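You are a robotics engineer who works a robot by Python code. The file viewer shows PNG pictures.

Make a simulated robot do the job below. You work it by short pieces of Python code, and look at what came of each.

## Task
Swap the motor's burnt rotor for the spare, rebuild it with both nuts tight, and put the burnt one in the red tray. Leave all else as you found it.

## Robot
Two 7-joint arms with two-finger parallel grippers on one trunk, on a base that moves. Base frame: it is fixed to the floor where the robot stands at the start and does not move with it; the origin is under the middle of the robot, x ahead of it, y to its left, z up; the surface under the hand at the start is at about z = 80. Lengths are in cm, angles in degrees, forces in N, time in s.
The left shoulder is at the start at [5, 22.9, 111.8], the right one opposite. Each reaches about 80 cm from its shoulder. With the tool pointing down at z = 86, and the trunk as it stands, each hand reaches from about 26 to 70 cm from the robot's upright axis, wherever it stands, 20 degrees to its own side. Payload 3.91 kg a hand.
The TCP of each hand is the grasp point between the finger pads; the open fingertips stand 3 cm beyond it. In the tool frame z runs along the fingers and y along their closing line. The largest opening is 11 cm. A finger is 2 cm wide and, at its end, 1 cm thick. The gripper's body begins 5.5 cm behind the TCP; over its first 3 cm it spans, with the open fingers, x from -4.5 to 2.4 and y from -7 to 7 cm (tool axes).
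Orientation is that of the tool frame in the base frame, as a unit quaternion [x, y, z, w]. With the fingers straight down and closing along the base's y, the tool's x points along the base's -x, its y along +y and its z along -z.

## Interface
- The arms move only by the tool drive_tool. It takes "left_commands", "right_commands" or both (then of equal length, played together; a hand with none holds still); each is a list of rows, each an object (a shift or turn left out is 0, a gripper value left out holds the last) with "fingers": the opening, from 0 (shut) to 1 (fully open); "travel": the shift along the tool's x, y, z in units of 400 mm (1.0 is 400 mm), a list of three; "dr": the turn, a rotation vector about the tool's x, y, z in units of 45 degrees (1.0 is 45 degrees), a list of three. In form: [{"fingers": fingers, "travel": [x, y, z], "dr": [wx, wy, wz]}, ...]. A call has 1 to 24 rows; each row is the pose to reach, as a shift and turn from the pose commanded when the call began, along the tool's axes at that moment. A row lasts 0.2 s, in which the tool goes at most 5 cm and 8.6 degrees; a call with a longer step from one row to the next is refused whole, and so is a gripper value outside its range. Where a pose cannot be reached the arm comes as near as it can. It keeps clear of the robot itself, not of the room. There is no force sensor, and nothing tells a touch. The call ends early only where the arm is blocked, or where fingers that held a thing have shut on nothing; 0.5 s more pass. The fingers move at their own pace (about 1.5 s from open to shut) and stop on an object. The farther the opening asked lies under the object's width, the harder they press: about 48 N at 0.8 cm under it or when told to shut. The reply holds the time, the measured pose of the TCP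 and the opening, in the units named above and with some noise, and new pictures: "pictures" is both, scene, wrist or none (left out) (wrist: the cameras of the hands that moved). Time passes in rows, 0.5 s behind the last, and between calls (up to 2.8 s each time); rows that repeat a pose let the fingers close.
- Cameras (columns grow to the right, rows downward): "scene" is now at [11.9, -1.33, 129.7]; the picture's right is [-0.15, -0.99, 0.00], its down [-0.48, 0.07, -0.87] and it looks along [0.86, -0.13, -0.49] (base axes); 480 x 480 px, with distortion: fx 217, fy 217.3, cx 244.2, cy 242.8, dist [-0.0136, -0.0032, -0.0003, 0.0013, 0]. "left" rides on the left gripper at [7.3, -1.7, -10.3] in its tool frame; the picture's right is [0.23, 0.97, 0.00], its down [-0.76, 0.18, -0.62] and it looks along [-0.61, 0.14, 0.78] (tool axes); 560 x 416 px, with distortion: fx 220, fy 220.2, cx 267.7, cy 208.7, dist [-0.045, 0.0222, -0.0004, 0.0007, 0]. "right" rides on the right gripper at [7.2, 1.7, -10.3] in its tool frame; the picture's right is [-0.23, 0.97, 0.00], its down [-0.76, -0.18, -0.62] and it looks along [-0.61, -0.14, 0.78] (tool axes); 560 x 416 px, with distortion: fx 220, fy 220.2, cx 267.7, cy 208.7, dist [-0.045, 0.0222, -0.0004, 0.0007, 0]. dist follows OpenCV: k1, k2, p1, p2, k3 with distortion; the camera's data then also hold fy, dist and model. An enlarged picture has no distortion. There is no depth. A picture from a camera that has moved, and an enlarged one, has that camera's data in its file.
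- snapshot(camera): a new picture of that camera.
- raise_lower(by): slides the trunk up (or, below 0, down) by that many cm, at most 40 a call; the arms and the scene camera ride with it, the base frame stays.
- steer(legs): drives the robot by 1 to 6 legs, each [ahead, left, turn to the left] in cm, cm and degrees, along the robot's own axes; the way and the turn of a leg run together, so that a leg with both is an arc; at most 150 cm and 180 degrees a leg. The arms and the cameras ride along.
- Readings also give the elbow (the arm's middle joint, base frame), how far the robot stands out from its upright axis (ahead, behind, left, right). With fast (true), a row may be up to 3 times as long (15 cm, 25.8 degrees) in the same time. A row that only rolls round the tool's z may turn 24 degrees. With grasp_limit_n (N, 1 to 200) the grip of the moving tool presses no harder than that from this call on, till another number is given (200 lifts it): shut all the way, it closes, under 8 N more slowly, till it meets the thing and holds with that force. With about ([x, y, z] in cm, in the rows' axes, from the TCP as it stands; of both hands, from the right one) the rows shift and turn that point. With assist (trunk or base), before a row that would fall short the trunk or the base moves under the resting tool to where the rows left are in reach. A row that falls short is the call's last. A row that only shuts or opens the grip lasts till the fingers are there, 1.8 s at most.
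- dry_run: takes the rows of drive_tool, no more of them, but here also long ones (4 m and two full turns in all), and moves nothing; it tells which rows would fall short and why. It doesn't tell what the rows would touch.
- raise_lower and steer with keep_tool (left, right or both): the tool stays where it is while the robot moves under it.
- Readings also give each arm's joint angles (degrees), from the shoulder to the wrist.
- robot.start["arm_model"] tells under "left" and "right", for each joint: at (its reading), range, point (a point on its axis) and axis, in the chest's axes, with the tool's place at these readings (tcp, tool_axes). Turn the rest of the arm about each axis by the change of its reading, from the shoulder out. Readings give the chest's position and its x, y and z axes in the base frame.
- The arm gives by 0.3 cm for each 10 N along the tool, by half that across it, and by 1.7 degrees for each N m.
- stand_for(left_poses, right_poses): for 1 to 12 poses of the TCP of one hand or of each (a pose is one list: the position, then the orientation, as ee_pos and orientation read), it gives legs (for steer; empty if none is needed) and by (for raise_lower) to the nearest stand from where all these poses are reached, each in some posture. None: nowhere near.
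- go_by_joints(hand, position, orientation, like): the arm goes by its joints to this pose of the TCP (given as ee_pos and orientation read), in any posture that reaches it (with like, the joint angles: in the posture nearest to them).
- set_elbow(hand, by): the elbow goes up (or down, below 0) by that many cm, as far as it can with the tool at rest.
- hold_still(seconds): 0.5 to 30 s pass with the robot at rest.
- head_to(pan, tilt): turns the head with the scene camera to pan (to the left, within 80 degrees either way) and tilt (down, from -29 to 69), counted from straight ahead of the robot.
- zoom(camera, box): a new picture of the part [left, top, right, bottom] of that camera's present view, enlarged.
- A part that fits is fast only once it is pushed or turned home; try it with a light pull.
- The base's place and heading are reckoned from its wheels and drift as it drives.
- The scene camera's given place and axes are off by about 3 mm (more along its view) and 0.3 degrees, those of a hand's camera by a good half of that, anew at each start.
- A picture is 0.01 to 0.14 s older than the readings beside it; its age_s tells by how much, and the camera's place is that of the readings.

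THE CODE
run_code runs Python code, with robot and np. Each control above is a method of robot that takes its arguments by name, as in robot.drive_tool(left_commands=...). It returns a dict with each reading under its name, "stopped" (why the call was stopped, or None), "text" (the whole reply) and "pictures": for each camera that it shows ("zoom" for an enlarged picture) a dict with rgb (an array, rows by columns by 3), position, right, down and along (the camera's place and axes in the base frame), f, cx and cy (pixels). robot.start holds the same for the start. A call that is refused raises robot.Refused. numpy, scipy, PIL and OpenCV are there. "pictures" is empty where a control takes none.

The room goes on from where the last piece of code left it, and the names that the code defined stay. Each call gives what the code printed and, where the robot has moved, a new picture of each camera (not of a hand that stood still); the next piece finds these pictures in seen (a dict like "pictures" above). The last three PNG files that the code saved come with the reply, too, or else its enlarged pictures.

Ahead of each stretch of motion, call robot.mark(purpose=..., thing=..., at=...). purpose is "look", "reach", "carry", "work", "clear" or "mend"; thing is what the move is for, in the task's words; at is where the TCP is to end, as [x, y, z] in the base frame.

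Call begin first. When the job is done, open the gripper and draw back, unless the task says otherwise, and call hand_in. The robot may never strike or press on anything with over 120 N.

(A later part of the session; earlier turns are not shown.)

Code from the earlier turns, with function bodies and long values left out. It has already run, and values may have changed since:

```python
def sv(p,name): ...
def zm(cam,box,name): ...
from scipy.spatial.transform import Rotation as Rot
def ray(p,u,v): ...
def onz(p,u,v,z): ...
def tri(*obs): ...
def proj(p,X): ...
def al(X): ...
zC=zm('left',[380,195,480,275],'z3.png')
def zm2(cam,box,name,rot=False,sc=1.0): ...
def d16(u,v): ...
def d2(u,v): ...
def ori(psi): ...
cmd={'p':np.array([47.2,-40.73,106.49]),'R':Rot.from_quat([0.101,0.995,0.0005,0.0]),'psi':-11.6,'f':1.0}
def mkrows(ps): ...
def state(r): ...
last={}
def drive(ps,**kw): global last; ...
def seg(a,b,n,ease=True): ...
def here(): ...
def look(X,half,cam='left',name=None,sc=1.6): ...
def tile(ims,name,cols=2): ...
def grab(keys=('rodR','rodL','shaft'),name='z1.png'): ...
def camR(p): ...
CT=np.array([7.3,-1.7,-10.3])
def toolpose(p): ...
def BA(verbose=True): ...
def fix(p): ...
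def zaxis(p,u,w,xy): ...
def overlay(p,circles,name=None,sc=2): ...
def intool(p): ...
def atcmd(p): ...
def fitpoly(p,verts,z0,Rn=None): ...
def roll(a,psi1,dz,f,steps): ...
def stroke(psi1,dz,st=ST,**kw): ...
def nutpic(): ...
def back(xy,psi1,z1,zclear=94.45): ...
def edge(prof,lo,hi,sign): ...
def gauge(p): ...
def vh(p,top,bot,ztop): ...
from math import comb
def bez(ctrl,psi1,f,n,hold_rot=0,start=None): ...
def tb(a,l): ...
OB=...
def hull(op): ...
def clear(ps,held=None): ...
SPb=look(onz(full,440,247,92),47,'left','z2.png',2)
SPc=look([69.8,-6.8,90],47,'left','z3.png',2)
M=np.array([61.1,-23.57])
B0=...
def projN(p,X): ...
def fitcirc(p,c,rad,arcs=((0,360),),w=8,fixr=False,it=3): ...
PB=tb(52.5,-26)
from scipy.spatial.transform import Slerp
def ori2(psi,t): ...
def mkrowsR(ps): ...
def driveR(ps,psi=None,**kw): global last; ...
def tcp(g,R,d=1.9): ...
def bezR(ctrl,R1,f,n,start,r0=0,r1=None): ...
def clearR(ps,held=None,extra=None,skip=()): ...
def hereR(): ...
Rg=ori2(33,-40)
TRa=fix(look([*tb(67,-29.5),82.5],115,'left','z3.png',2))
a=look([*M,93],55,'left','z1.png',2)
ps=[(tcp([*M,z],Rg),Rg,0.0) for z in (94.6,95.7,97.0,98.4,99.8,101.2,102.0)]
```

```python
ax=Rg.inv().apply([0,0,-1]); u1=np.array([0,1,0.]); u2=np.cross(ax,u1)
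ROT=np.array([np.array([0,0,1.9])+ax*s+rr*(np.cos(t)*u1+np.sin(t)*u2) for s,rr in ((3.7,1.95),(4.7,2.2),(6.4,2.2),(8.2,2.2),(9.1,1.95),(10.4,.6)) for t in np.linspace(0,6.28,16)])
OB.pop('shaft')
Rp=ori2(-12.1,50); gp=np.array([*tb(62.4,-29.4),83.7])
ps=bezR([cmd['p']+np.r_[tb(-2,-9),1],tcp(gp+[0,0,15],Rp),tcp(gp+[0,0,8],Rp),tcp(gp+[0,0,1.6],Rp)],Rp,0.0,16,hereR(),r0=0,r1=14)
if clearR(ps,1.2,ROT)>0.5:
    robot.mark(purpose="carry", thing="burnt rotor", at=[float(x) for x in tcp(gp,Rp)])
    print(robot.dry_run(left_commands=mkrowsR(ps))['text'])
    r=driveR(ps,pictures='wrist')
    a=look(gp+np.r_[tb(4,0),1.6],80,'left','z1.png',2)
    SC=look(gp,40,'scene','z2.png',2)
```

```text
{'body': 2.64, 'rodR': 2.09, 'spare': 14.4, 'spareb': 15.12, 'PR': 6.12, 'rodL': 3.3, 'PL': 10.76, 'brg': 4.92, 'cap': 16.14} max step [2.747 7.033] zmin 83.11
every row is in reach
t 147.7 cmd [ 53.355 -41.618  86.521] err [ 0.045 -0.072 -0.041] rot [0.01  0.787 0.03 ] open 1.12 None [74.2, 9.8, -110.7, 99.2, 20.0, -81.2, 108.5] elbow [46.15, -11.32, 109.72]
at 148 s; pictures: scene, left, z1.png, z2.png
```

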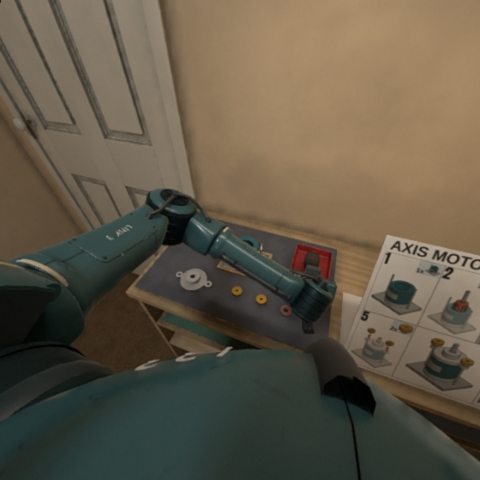

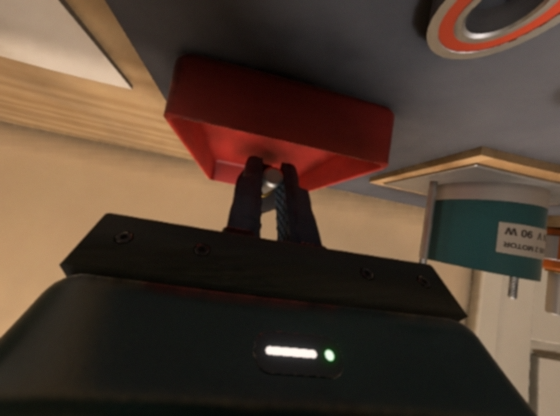

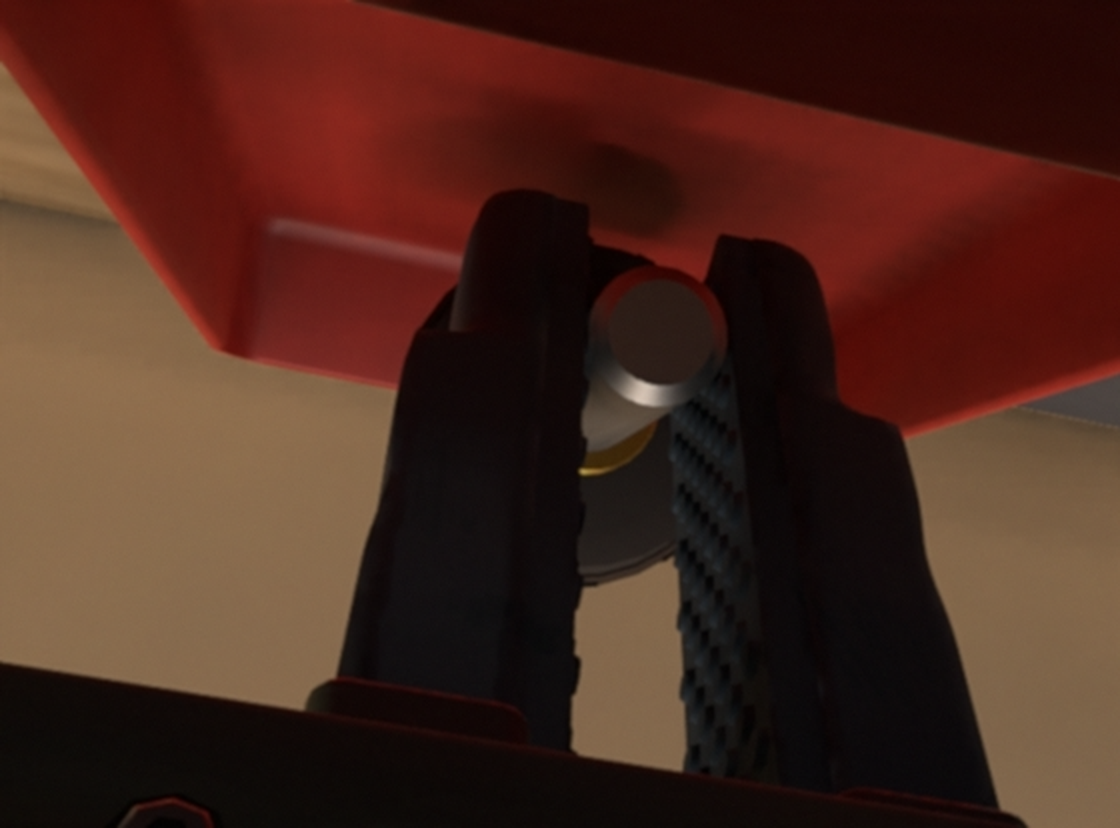

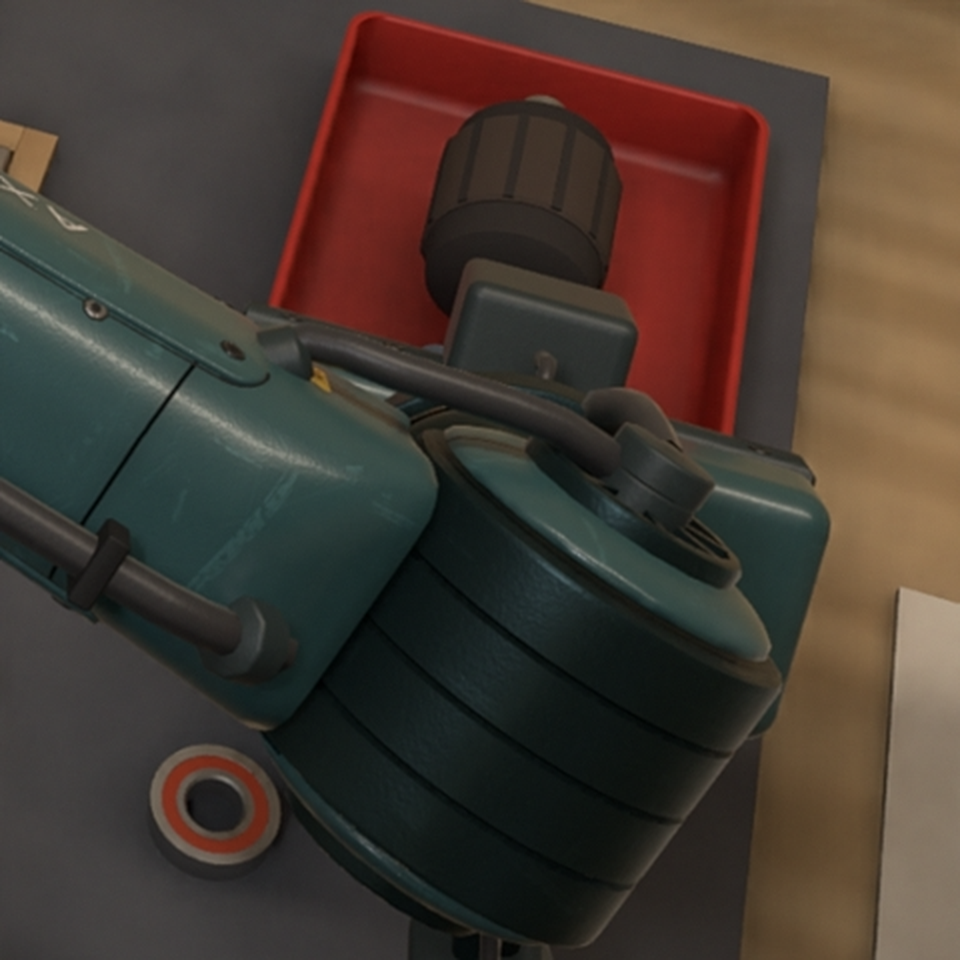

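```python
ps=[(tcp(gp+[0,0,z],Rp),Rp,0.0) for z in (1.0,0.45,0.1)]
r=driveR(ps)
robot.mark(purpose="clear", thing="burnt rotor", at=[float(x) for x in tcp(gp+[0,0,6],Rp)])
r=driveR([(cmd['p'],Rp,0.27)],pictures='wrist')
a=look(gp+np.r_[tb(4,0),0],80,'left','z1.png',1.5)
SC=look(gp,40,'scene','z2.png',1.5)
```

```text
t 148.6 cmd [ 53.355 -41.618  85.021] err [-0.015 -0.002 -0.021] rot [ 0.07  -0.097 -0.022] open 1.12 None [72.4, 9.2, -111.8, 97.5, 17.5, -80.7, 109.4] elbow [45.64, -11.35, 108.71]
t 149.4 cmd [ 53.355 -41.618  85.021] err [-0.065  0.058  0.079] rot [ 0.07  -0.097 -0.022] open 2.91 None [72.3, 9.2, -111.8, 97.6, 17.4, -80.8, 109.4] elbow [45.49, -11.69, 108.71]
at 150 s; pictures: scene, left, z1.png, z2.png
```

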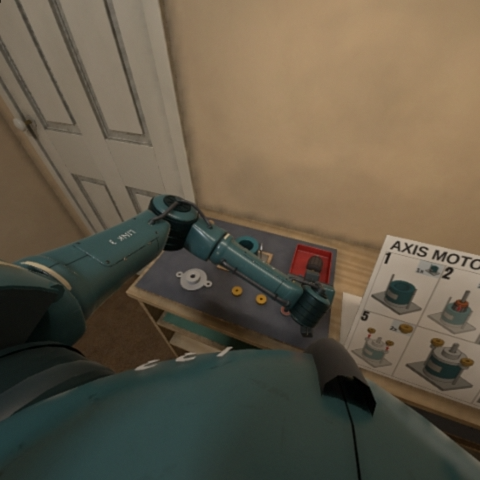

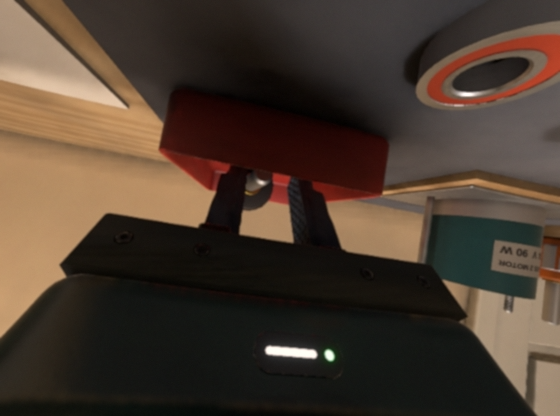

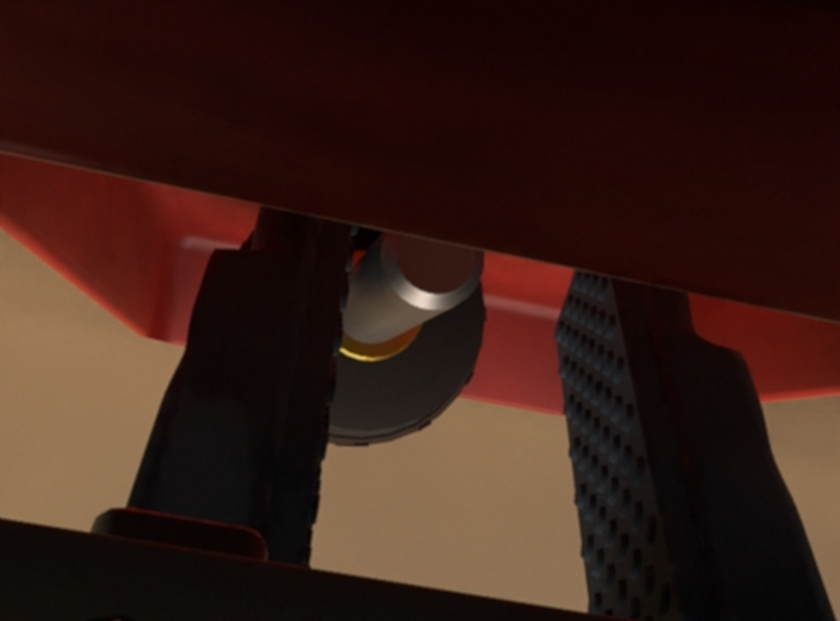

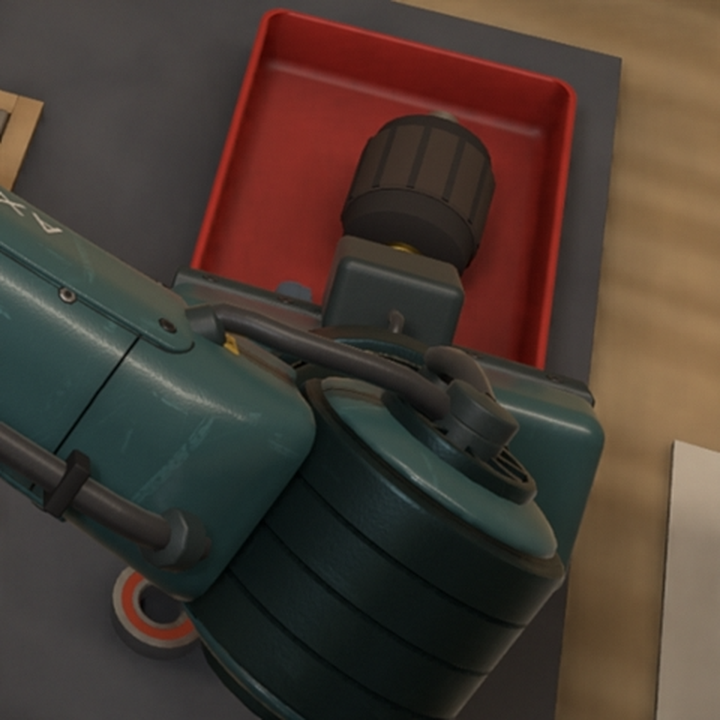

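```python
SPARE=np.array([69.68,-6.68]); Rv=ori(-12.1)
up=[(cmd['p']+[0,0,.8],Rp,.27),(cmd['p']+[0,0,3],Rp,.27)]
ps=bezR([cmd['p']+[0,0,19],[56,-36,102],[*(SPARE-[3,6]),103],[*SPARE,102],[*SPARE,96.8]],Rv,.27,17,hereR(),r0=2,r1=13)
if clearR(ps)>0.5:
    robot.mark(purpose="reach", thing="spare rotor", at=[69.7,-6.7,92.8])
    print(np.array([al(q[0]) for q in ps[:5]]))
    r=driveR(ps,psi=-12.1,pictures='wrist')
    SPd=look([*SPARE,90],50,'left','z1.png',2)
    SPs=look([*SPARE,88],30,'scene','z2.png',2)
```

```text
{'body': 9.21, 'rodR': 6.94, 'spare': 1.06, 'spareb': 5.3, 'PR': 5.04, 'rodL': 7.81, 'PL': 10.18, 'brg': 4.38, 'cap': 17.85} max step [4.332 4.545] zmin 82.6
[[ 60.947 -29.394  86.11 ]
 [ 60.96  -29.337  87.847]
 [ 61.005 -29.139  90.19 ]
 [ 61.131 -28.586  93.045]
 [ 61.437 -27.232  96.134]]
t 153.5 cmd [69.68 -6.68 96.8 ] err [ 0.31 -0.12  0.  ] rot [-0.126 -0.102  0.166] open 2.91 None [86.3, 45.7, -89.4, 65.0, 88.6, -86.9, 19.1] elbow [43.2, 7.0, 117.34]
at 154 s; pictures: scene, left, z1.png, z2.png
```

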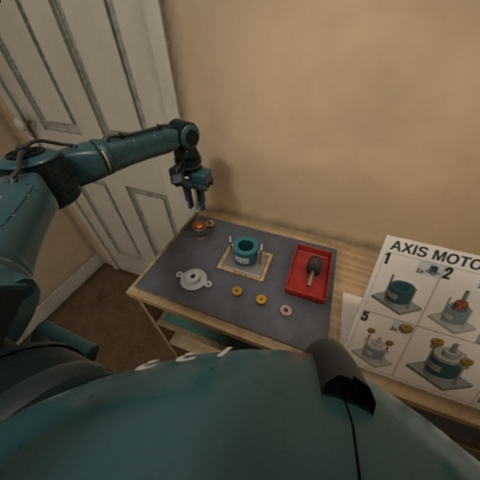

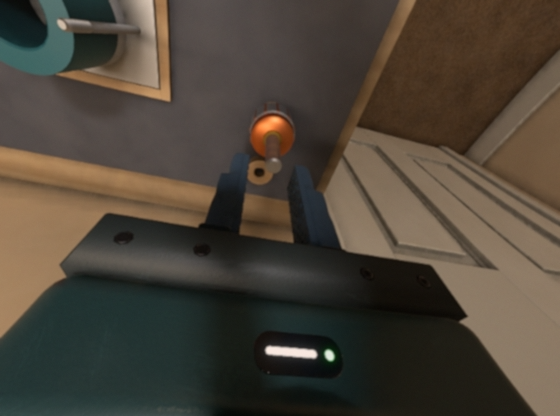

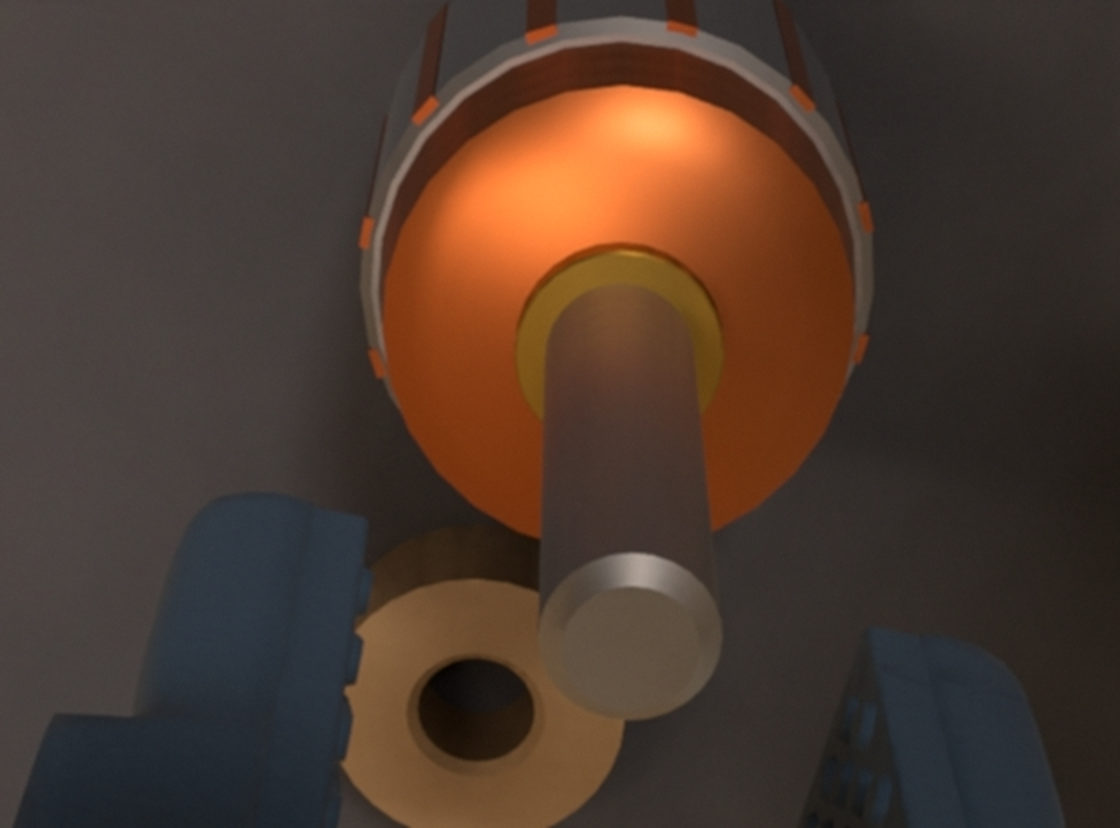

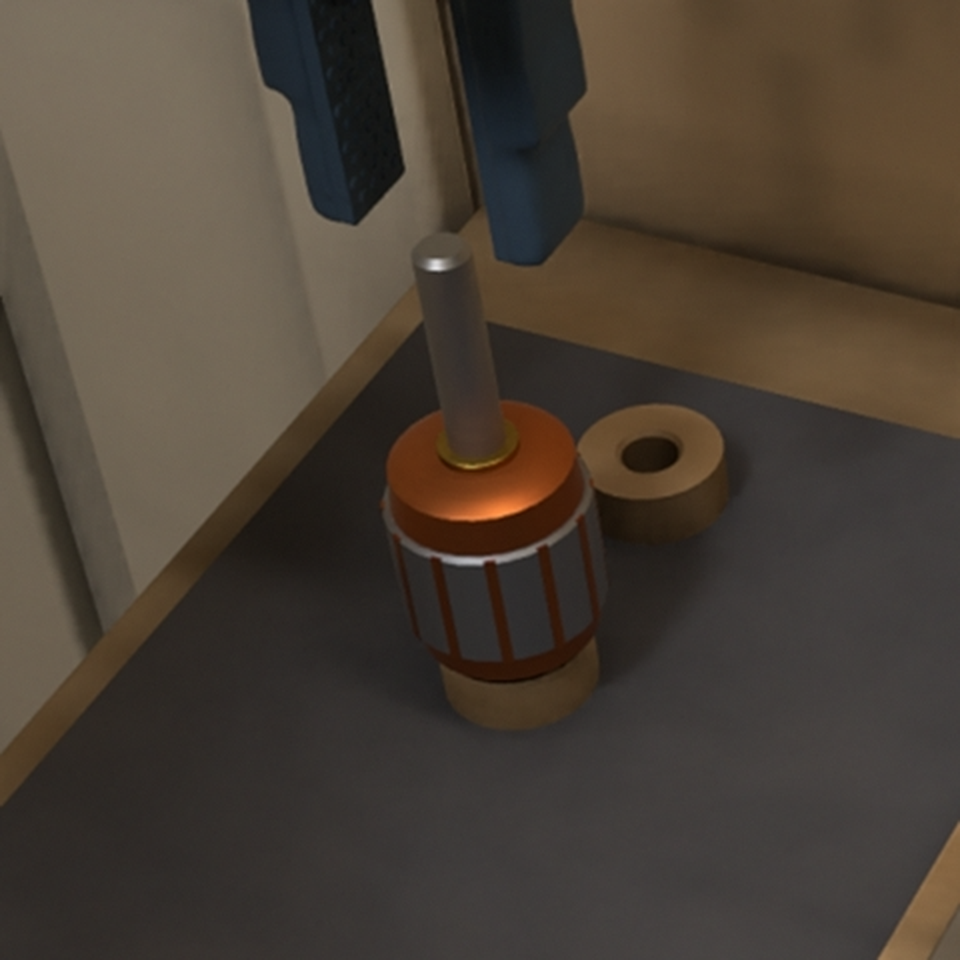

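```python
obs=[(SPb,d2(676,620),d2(331,183)),(SPc,d2(761,630),d2(497,303)),(zC,(427,341),(336,236)),(SPd,d2(631,650),d2(619,353))]
for F in (fix,):
    T=tri(*[(F(p),*a) for p,a,b in obs]); Cc=tri(*[(F(p),*b) for p,a,b in obs]); print(T,Cc,T[0]-Cc[0])
Ns=[]
for p,a,b in [(fix(p),a,b) for p,a,b in obs]+[(SPs,d2(441,246),d2(477.5,440))]:
    n=np.cross(ray(p,*a)[1],ray(p,*b)[1]); n/=np.linalg.norm(n); print(n,np.degrees(n[2]))
p=intool(SPd)
for zt in (92.8,92.95,93.1):
    print(zt,onz(p,*d2(631,650),96.8-zt),onz(p,*d2(619,353),96.8-zt+4.95),fitcirc(p,onz(p,*d2(630,636),96.8-zt+.15),.6,w=4),onz(fix(SPd),*d2(631,650),zt))
p=intool(B0); print('ref',fitcirc(p,onz(p,*d2(601,668),.72),.6,w=4))
print(fix(SPd)['t'],last['chest position'])
```

```text
(array([70.13 , -6.32 , 92.763]), [0.12, 0.02, 0.12, 0.0]) (array([70.1  , -6.344, 87.79 ]), [0.09, 0.02, 0.04, 0.04]) [0.03  0.025 4.973]
[-0.723  0.691  0.005] 0.26355873276639363
[-0.73   0.683  0.   ] 0.010848492235684666
[-0.756  0.654 -0.009] -0.5073873094087102
[-0.073  0.997 -0.001] -0.042626322904241315
[-0.398  0.917  0.003] 0.15199309938330946
92.8 [0.009 0.313 4.   ] [0.077 0.3   8.95 ] (array([0.017, 0.308, 4.15 , 0.607]), 1.0) [70.113 -6.321 92.8  ]
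92.95 [0.085 0.291 3.85 ] [0.133 0.284 8.8  ] (array([0.092, 0.286, 4.   , 0.6  ]), 1.0) [70.034 -6.327 92.95 ]
93.1 [0.161 0.268 3.7  ] [0.189 0.267 8.65 ] (array([0.167, 0.264, 3.85 , 0.594]), 1.0) [69.954 -6.333 93.1  ]
ref (array([ 0.099, -0.054,  0.72 ,  0.599]), 1.0)
[70.026 -6.623 96.849] [6.86, -30.28, 118.77]
at 154 s; pictures: none, as the robot has not moved
```

```python
SPARE=np.array([70.08,-6.32])
ps=[(np.array([69.9,-6.36,z]),-12.1,.27) for z in (96.0,94.6,93.4,92.8)]
r=drive(ps)
SPe=look([*SPARE,91],50)
p=intool(SPe); cs=fitcirc(p,[0,0,.05],.6,w=14); print(cs,fix(SPe)['t'])
_=overlay(p,[cs[0],(0,0,4.85,.88),(0,0,5.0,1.92)],'z1.png')
```

```text
t 154.7 cmd [69.9  -6.36 92.8 ] -12.1 err [ 0.21 -0.1   0.05] rot err [-0.126 -0.102  0.166] open 2.91 stopped None q [82.1, 45.2, -89.5, 63.2, 87.4, -82.8, 17.8] chest [6.86, -30.28, 118.77]
(array([ 0.043, -0.132,  0.05 ,  0.495]), 0.66) [70.125 -6.28  92.945]
at 155 s; pictures: scene, left, z1.png
```

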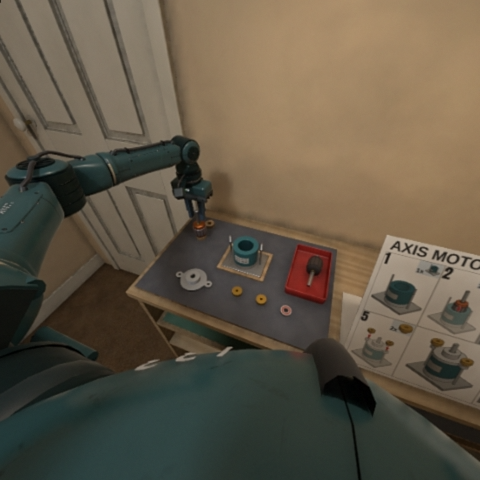

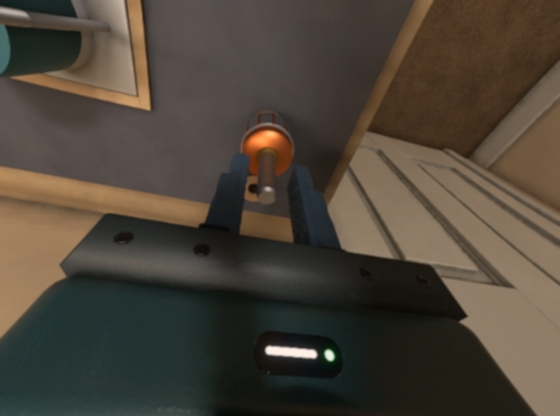

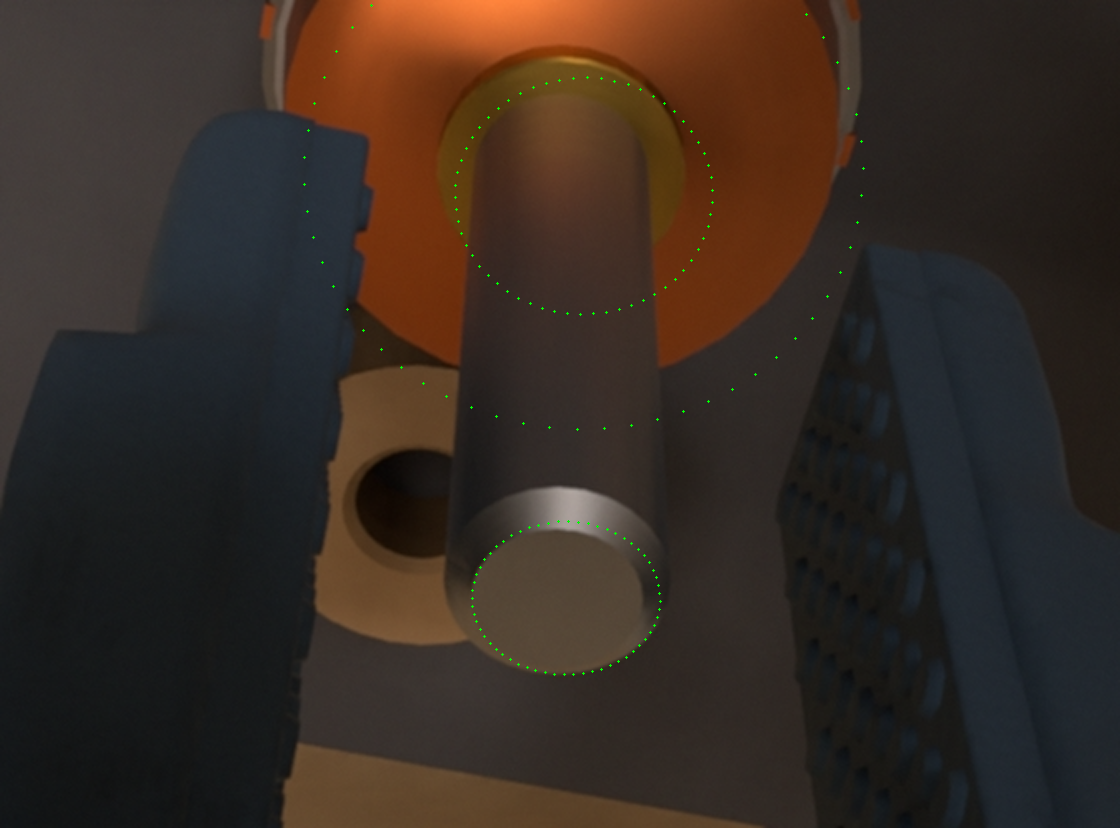

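```python
g=np.array([69.87,-6.49])
ps=[(np.array([*g,92.8]),-12.1,.16),(np.array([*g,92.8]),-12.1,0.0)]
r=drive(ps)
robot.mark(purpose="carry", thing="spare rotor", at=[61.1,-23.57,93.8])
r=drive([(np.array([*g,z]),-12.1,0.0) for z in (93.1,93.7,94.6,95.8)],pictures='wrist')
SPf=look([*SPARE,93],55)
SPs2=look([*SPARE,88],30,'scene','z2.png',2)
p=intool(SPf); c1=fitcirc(p,[0.03,-.03,.08],.465,w=5); c2=fitcirc(p,[0.03,-.03,.23],.6,w=5); c3=fitcirc(p,[0.08,-.03,5.05],.87,((-60,20),),w=5); c4=fitcirc(p,[0.08,-.03,5.2],1.95,((-70,50),),w=8); print(c1,c2,c3,c4)
_=overlay(p,[c1[0],c2[0],c3[0],c4[0]],'z1.png')
```

```text
t 155.4 cmd [69.87 -6.49 92.8 ] -12.1 err [ 0.07 -0.05  0.04] rot err [-0.24  -0.09   0.166] open 1.16 stopped None q [82.1, 45.2, -89.4, 63.4, 87.4, -82.9, 18.0] chest [6.85, -30.29, 118.77]
t 156.7 cmd [69.87 -6.49 95.8 ] -12.1 err [0.12 0.11 0.15] rot err [-0.126 -0.102  0.166] open 1.16 stopped None q [85.1, 45.9, -89.2, 65.0, 88.1, -85.9, 18.7] chest [7.06, -30.16, 118.94]
(array([-0.059,  0.017,  0.08 ,  0.454]), 0.97) (array([-0.033,  0.017,  0.23 ,  0.589]), 0.88) (array([ 0.074, -0.024,  5.05 ,  0.845]), 1.0) (array([ 0.151, -0.043,  5.2  ,  1.907]), 1.0)
at 157 s; pictures: scene, left, z2.png, z1.png
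```

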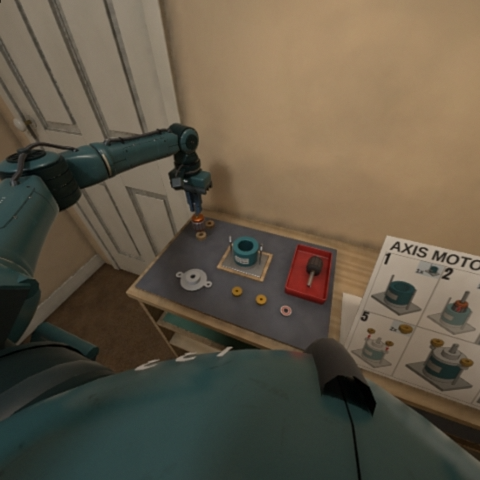

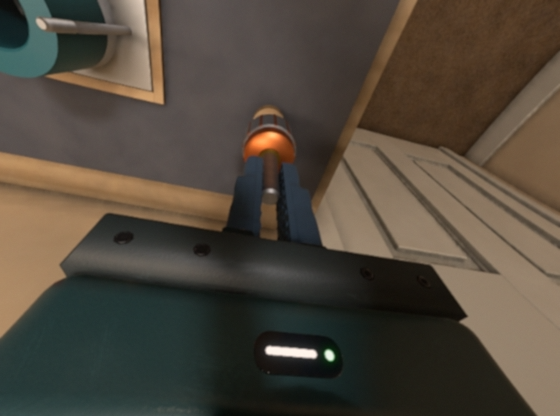

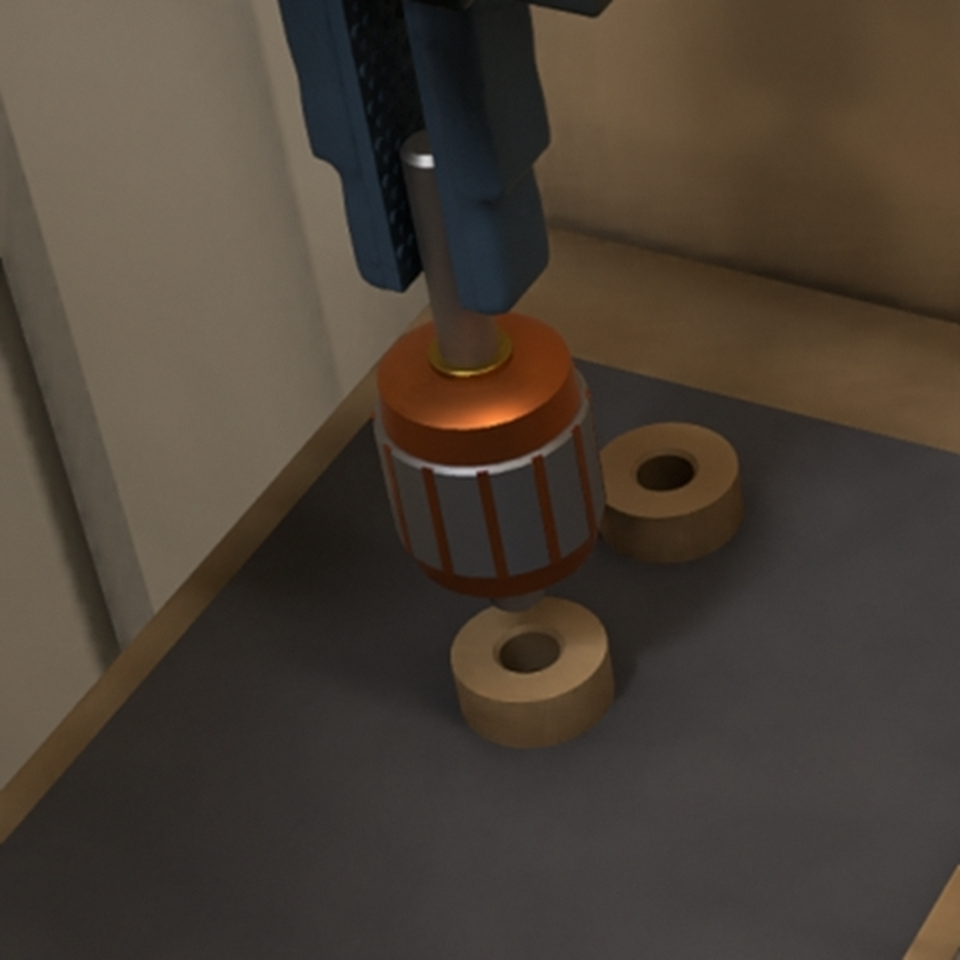

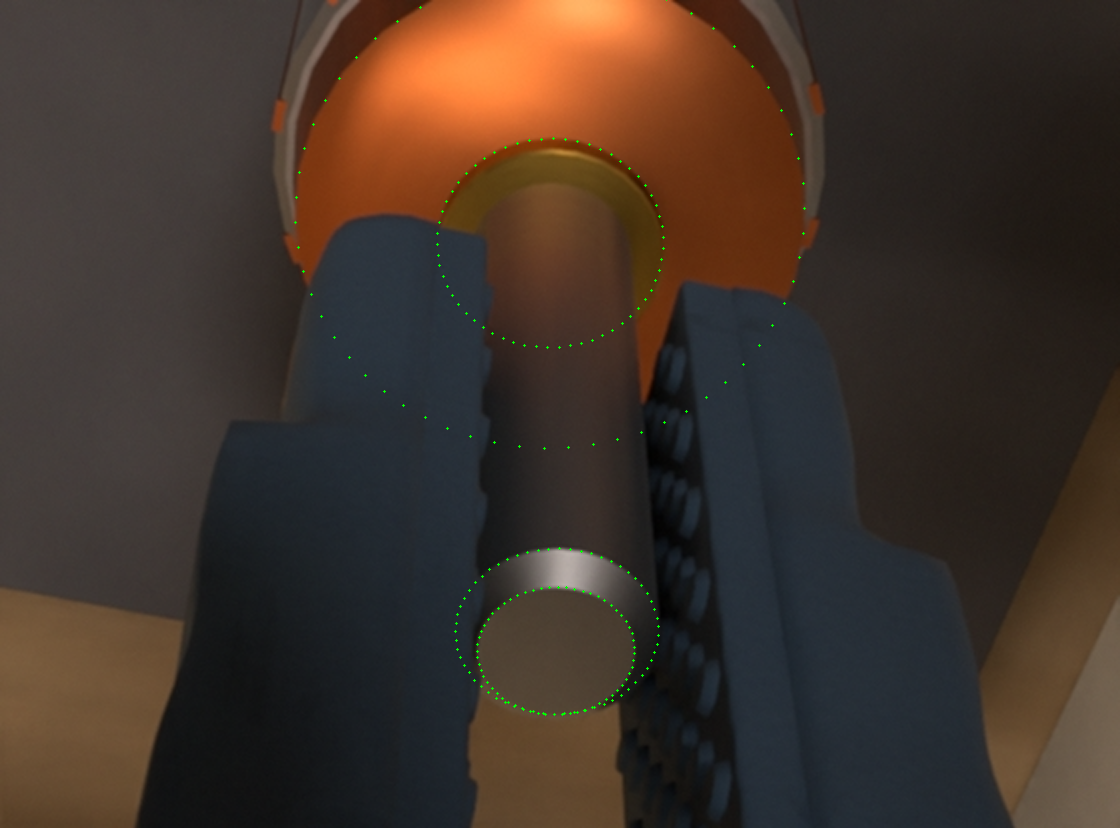

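```python
for nm,pp,zt,c in (('B0',B0,.57,(.07,-.05)),('d',SPd,4.0,(0.0,.31)),('e',SPe,.08,(.03,-.18)),('f',SPf,.08,(-.05,.02))):
    p=intool(pp); c1=fitcirc(p,[*c,zt+.15],.6,w=4); c4=fitcirc(p,[c[0]+.15,c[1]-.04,zt+5.12],1.92,((-100,70),),w=5); print(nm,c1,c4,c4[0]-c1[0])
ROT=np.array([[rr*np.cos(t),rr*np.sin(t),s] for s,rr in ((5.2,1.95),(6.2,2.2),(8,2.2),(9.7,2.2),(10.6,1.95),(11.8,.6)) for t in np.linspace(0,6.28,16)])
OB.pop('spare');OB.pop('spareb');OB['ring']=(*SPARE,1.7,82.6)
ps=bezR([[*g,104.5],[66,-14,105],[*M,106],[*M,103]],Rv,0.0,10,hereR())
if clearR(ps,1.2,ROT)>0.5:
    ps+=[(np.array([*M,z]),Rv,0.0) for z in (101.8,100.8,100.2)]
    r=driveR(ps,psi=-12.1,pictures='wrist')
    I0=look([*M,91],70)
    SC=look([61,-23,92],35,'scene','z2.png',2)
    p=intool(I0); zt=100.2
    _=overlay(p,[(0,0,zt-88.85,2.42),(0,0,zt-88.85,3.75),(0,4.77,zt-90.95,.2),(0,-4.77,zt-90.95,.2)],'z1.png')
```

```text
B0 (array([ 0.099, -0.054,  0.72 ,  0.599]), 1.0) (array([ 0.242, -0.067,  5.69 ,  1.901]), 1.0) [ 0.143 -0.013  4.97   1.302]
d (array([0.017, 0.308, 4.15 , 0.606]), 1.0) (array([0.173, 0.271, 9.12 , 1.925]), 0.95) [ 0.156 -0.037  4.97   1.319]
e (array([ 0.013, -0.174,  0.23 ,  0.606]), 1.0) (array([ 0.18 , -0.202,  5.2  ,  1.919]), 0.83) [ 0.167 -0.028  4.97   1.313]
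f (array([-0.03 ,  0.028,  0.23 ,  0.586]), 0.89) (array([ 0.143, -0.04 ,  5.2  ,  1.913]), 0.95) [ 0.173 -0.068  4.97   1.327]
{'body': 2.3, 'rodR': 2.9, 'PR': 14.95, 'rodL': 2.02, 'PL': 12.92, 'brg': 19.63, 'cap': 14.6, 'ring': 1.67} max step [3.478 0.   ] zmin 84.27
t 159.8 cmd [ 61.1  -23.57 100.2 ] err [0.13 0.03 0.  ] rot [-0.126 -0.102  0.166] open 1.16 None [90.1, 36.0, -89.4, 86.9, 90.0, -90.6, 50.6] elbow [45.26, 1.98, 118.78]
at 160 s; pictures: scene, left, z2.png, z1.png
```

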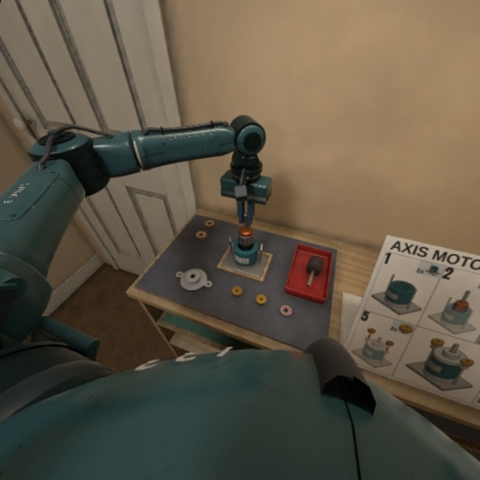

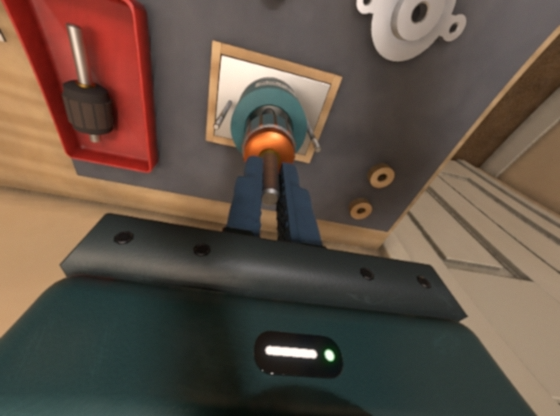

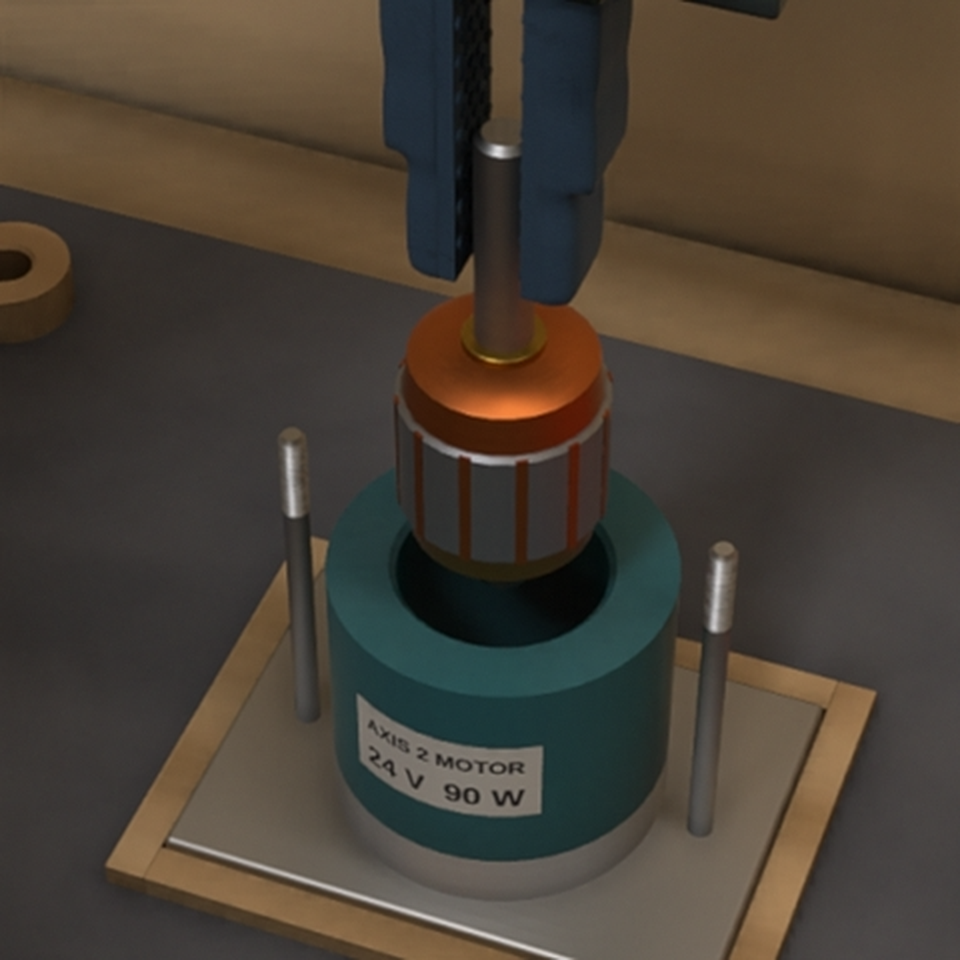

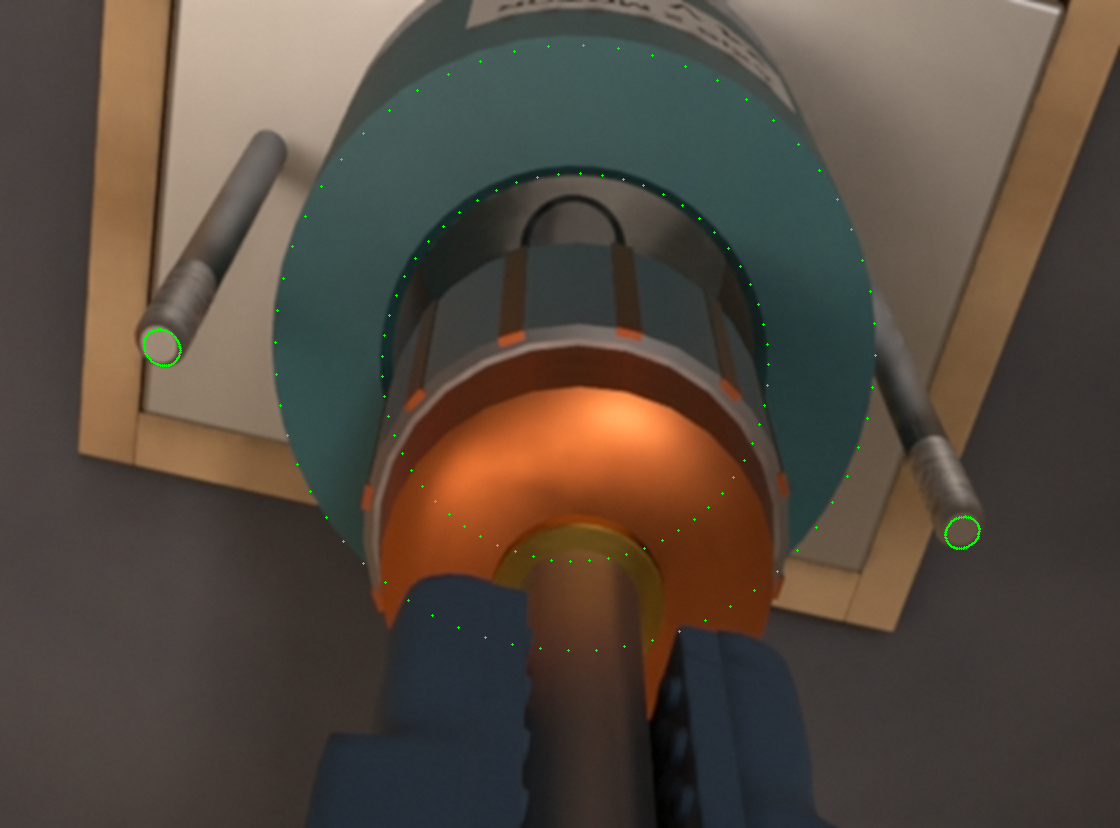

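```python
MI=np.array([61.09,-23.54])
r=drive([(np.array([*MI,z]),-12.1,0.0) for z in (99.7,99.1,98.6,98.1,97.4,96.6,95.9,95.4)],pictures='wrist')
I1=look([*M,91],70)
SC=look([61,-23,90],35,'scene','z2.png',2)
p=intool(I1); zt=95.4
c1=fitcirc(p,[-.05,.02,.08],.455,w=4); co=fitcirc(p,[.05,-.03,zt-88.85],3.75,((-110,80),),w=8); c4=fitcirc(p,[.14,-.04,5.2],1.92,((-100,70),),w=5); print(c1,c4,co)
_=overlay(p,[c1[0],c4[0],co[0],(0,4.77,zt-90.95,.2),(0,-4.77,zt-90.95,.2)],'z1.png')
```

```text
t 161.9 cmd [ 61.09 -23.54  95.4 ] -12.1 err [0.17 0.18 0.06] rot err [-0.126 -0.102  0.166] open 1.16 stopped None q [85.3, 35.8, -90.8, 86.3, 86.3, -86.1, 50.2] chest [7.0, -30.11, 118.81]
(array([-0.085,  0.016,  0.08 ,  0.471]), 0.88) (array([ 0.149, -0.039,  5.2  ,  1.911]), 0.95) (array([ 0.164, -0.141,  6.55 ,  3.732]), 0.93)
at 162 s; pictures: scene, left, z2.png, z1.png
```

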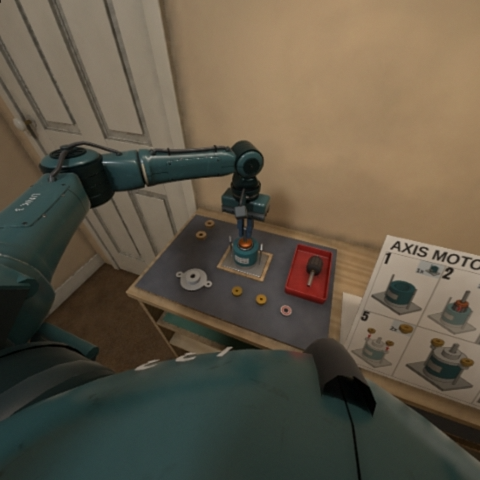

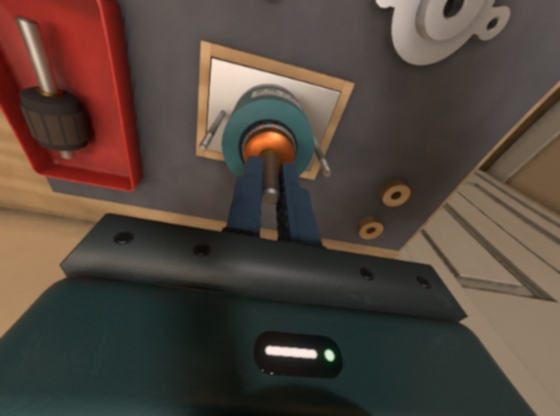

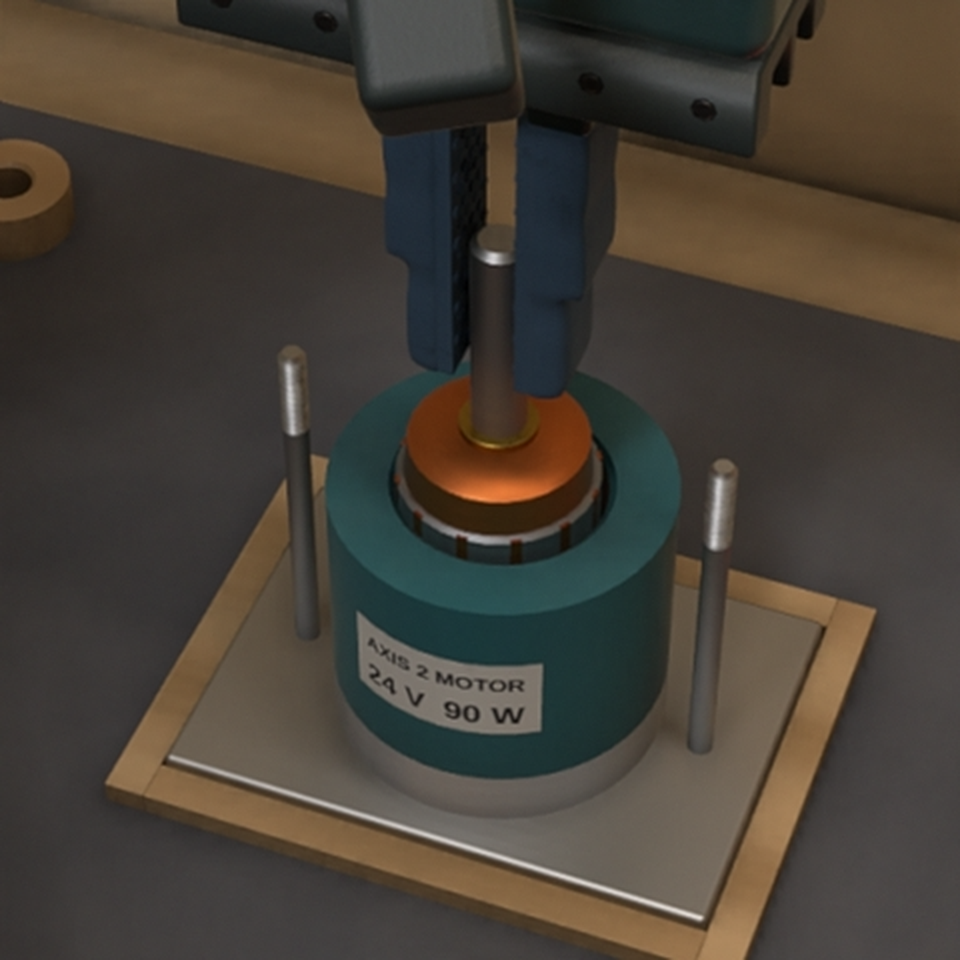

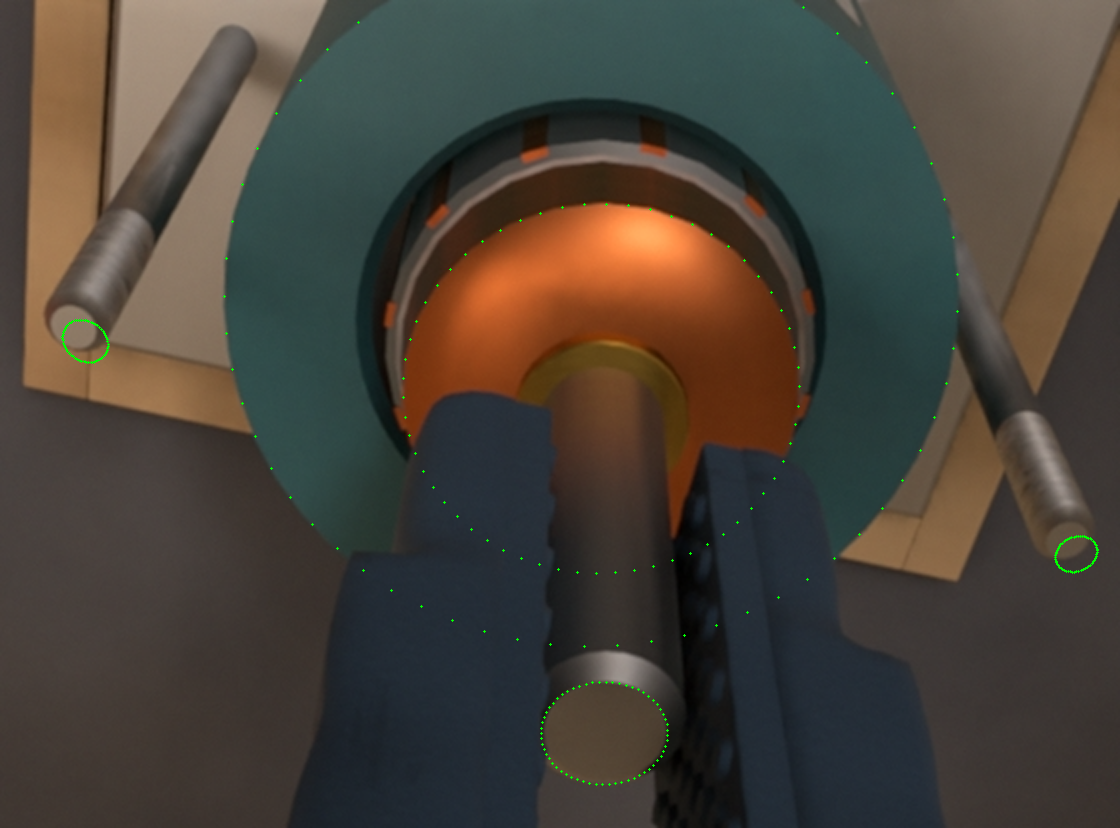

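```python
MI=np.array([60.99,-23.60])
robot.mark(purpose="work", thing="spare rotor", at=[61.0,-23.6,93.8])
r=drive([(np.array([*MI,z]),-12.1,0.0) for z in (95.15,94.85,94.55,94.25,93.95,93.7,93.45)],pictures='wrist')
I2=look([*M,91],75)
SC=look([61,-23,88],40,'scene','z2.png',2)
p=intool(I2); zt=93.8
c1=fitcirc(p,[-.05,.02,.08],.455,w=4); co=fitcirc(p,[.05,-.03,zt-88.85],3.75,((-110,50),),w=8); c4=fitcirc(p,[.14,-.04,5.2],1.92,((-100,70),),w=5); print(c1,c4,co,fix(I2)['t'])
_=overlay(p,[c1[0],c4[0],co[0],(0,4.77,zt-90.95,.2),(0,-4.77,zt-90.95,.2)],'z1.png')
```

```text
t 163.5 cmd [ 60.99 -23.6   93.45] -12.1 err [0.22 0.16 0.26] rot err [-0.138 -0.216  0.166] open 1.16 stopped None q [83.4, 35.5, -91.3, 85.9, 84.8, -84.4, 50.3] chest [6.96, -30.1, 118.82]
(array([-0.082,  0.016,  0.08 ,  0.468]), 0.86) (array([ 0.151, -0.041,  5.2  ,  1.912]), 1.0) (array([-0.038, -0.022,  4.95 ,  3.779]), 0.94) [ 61.185 -23.392  93.765]
at 163 s; pictures: scene, left, z2.png, z1.png
```

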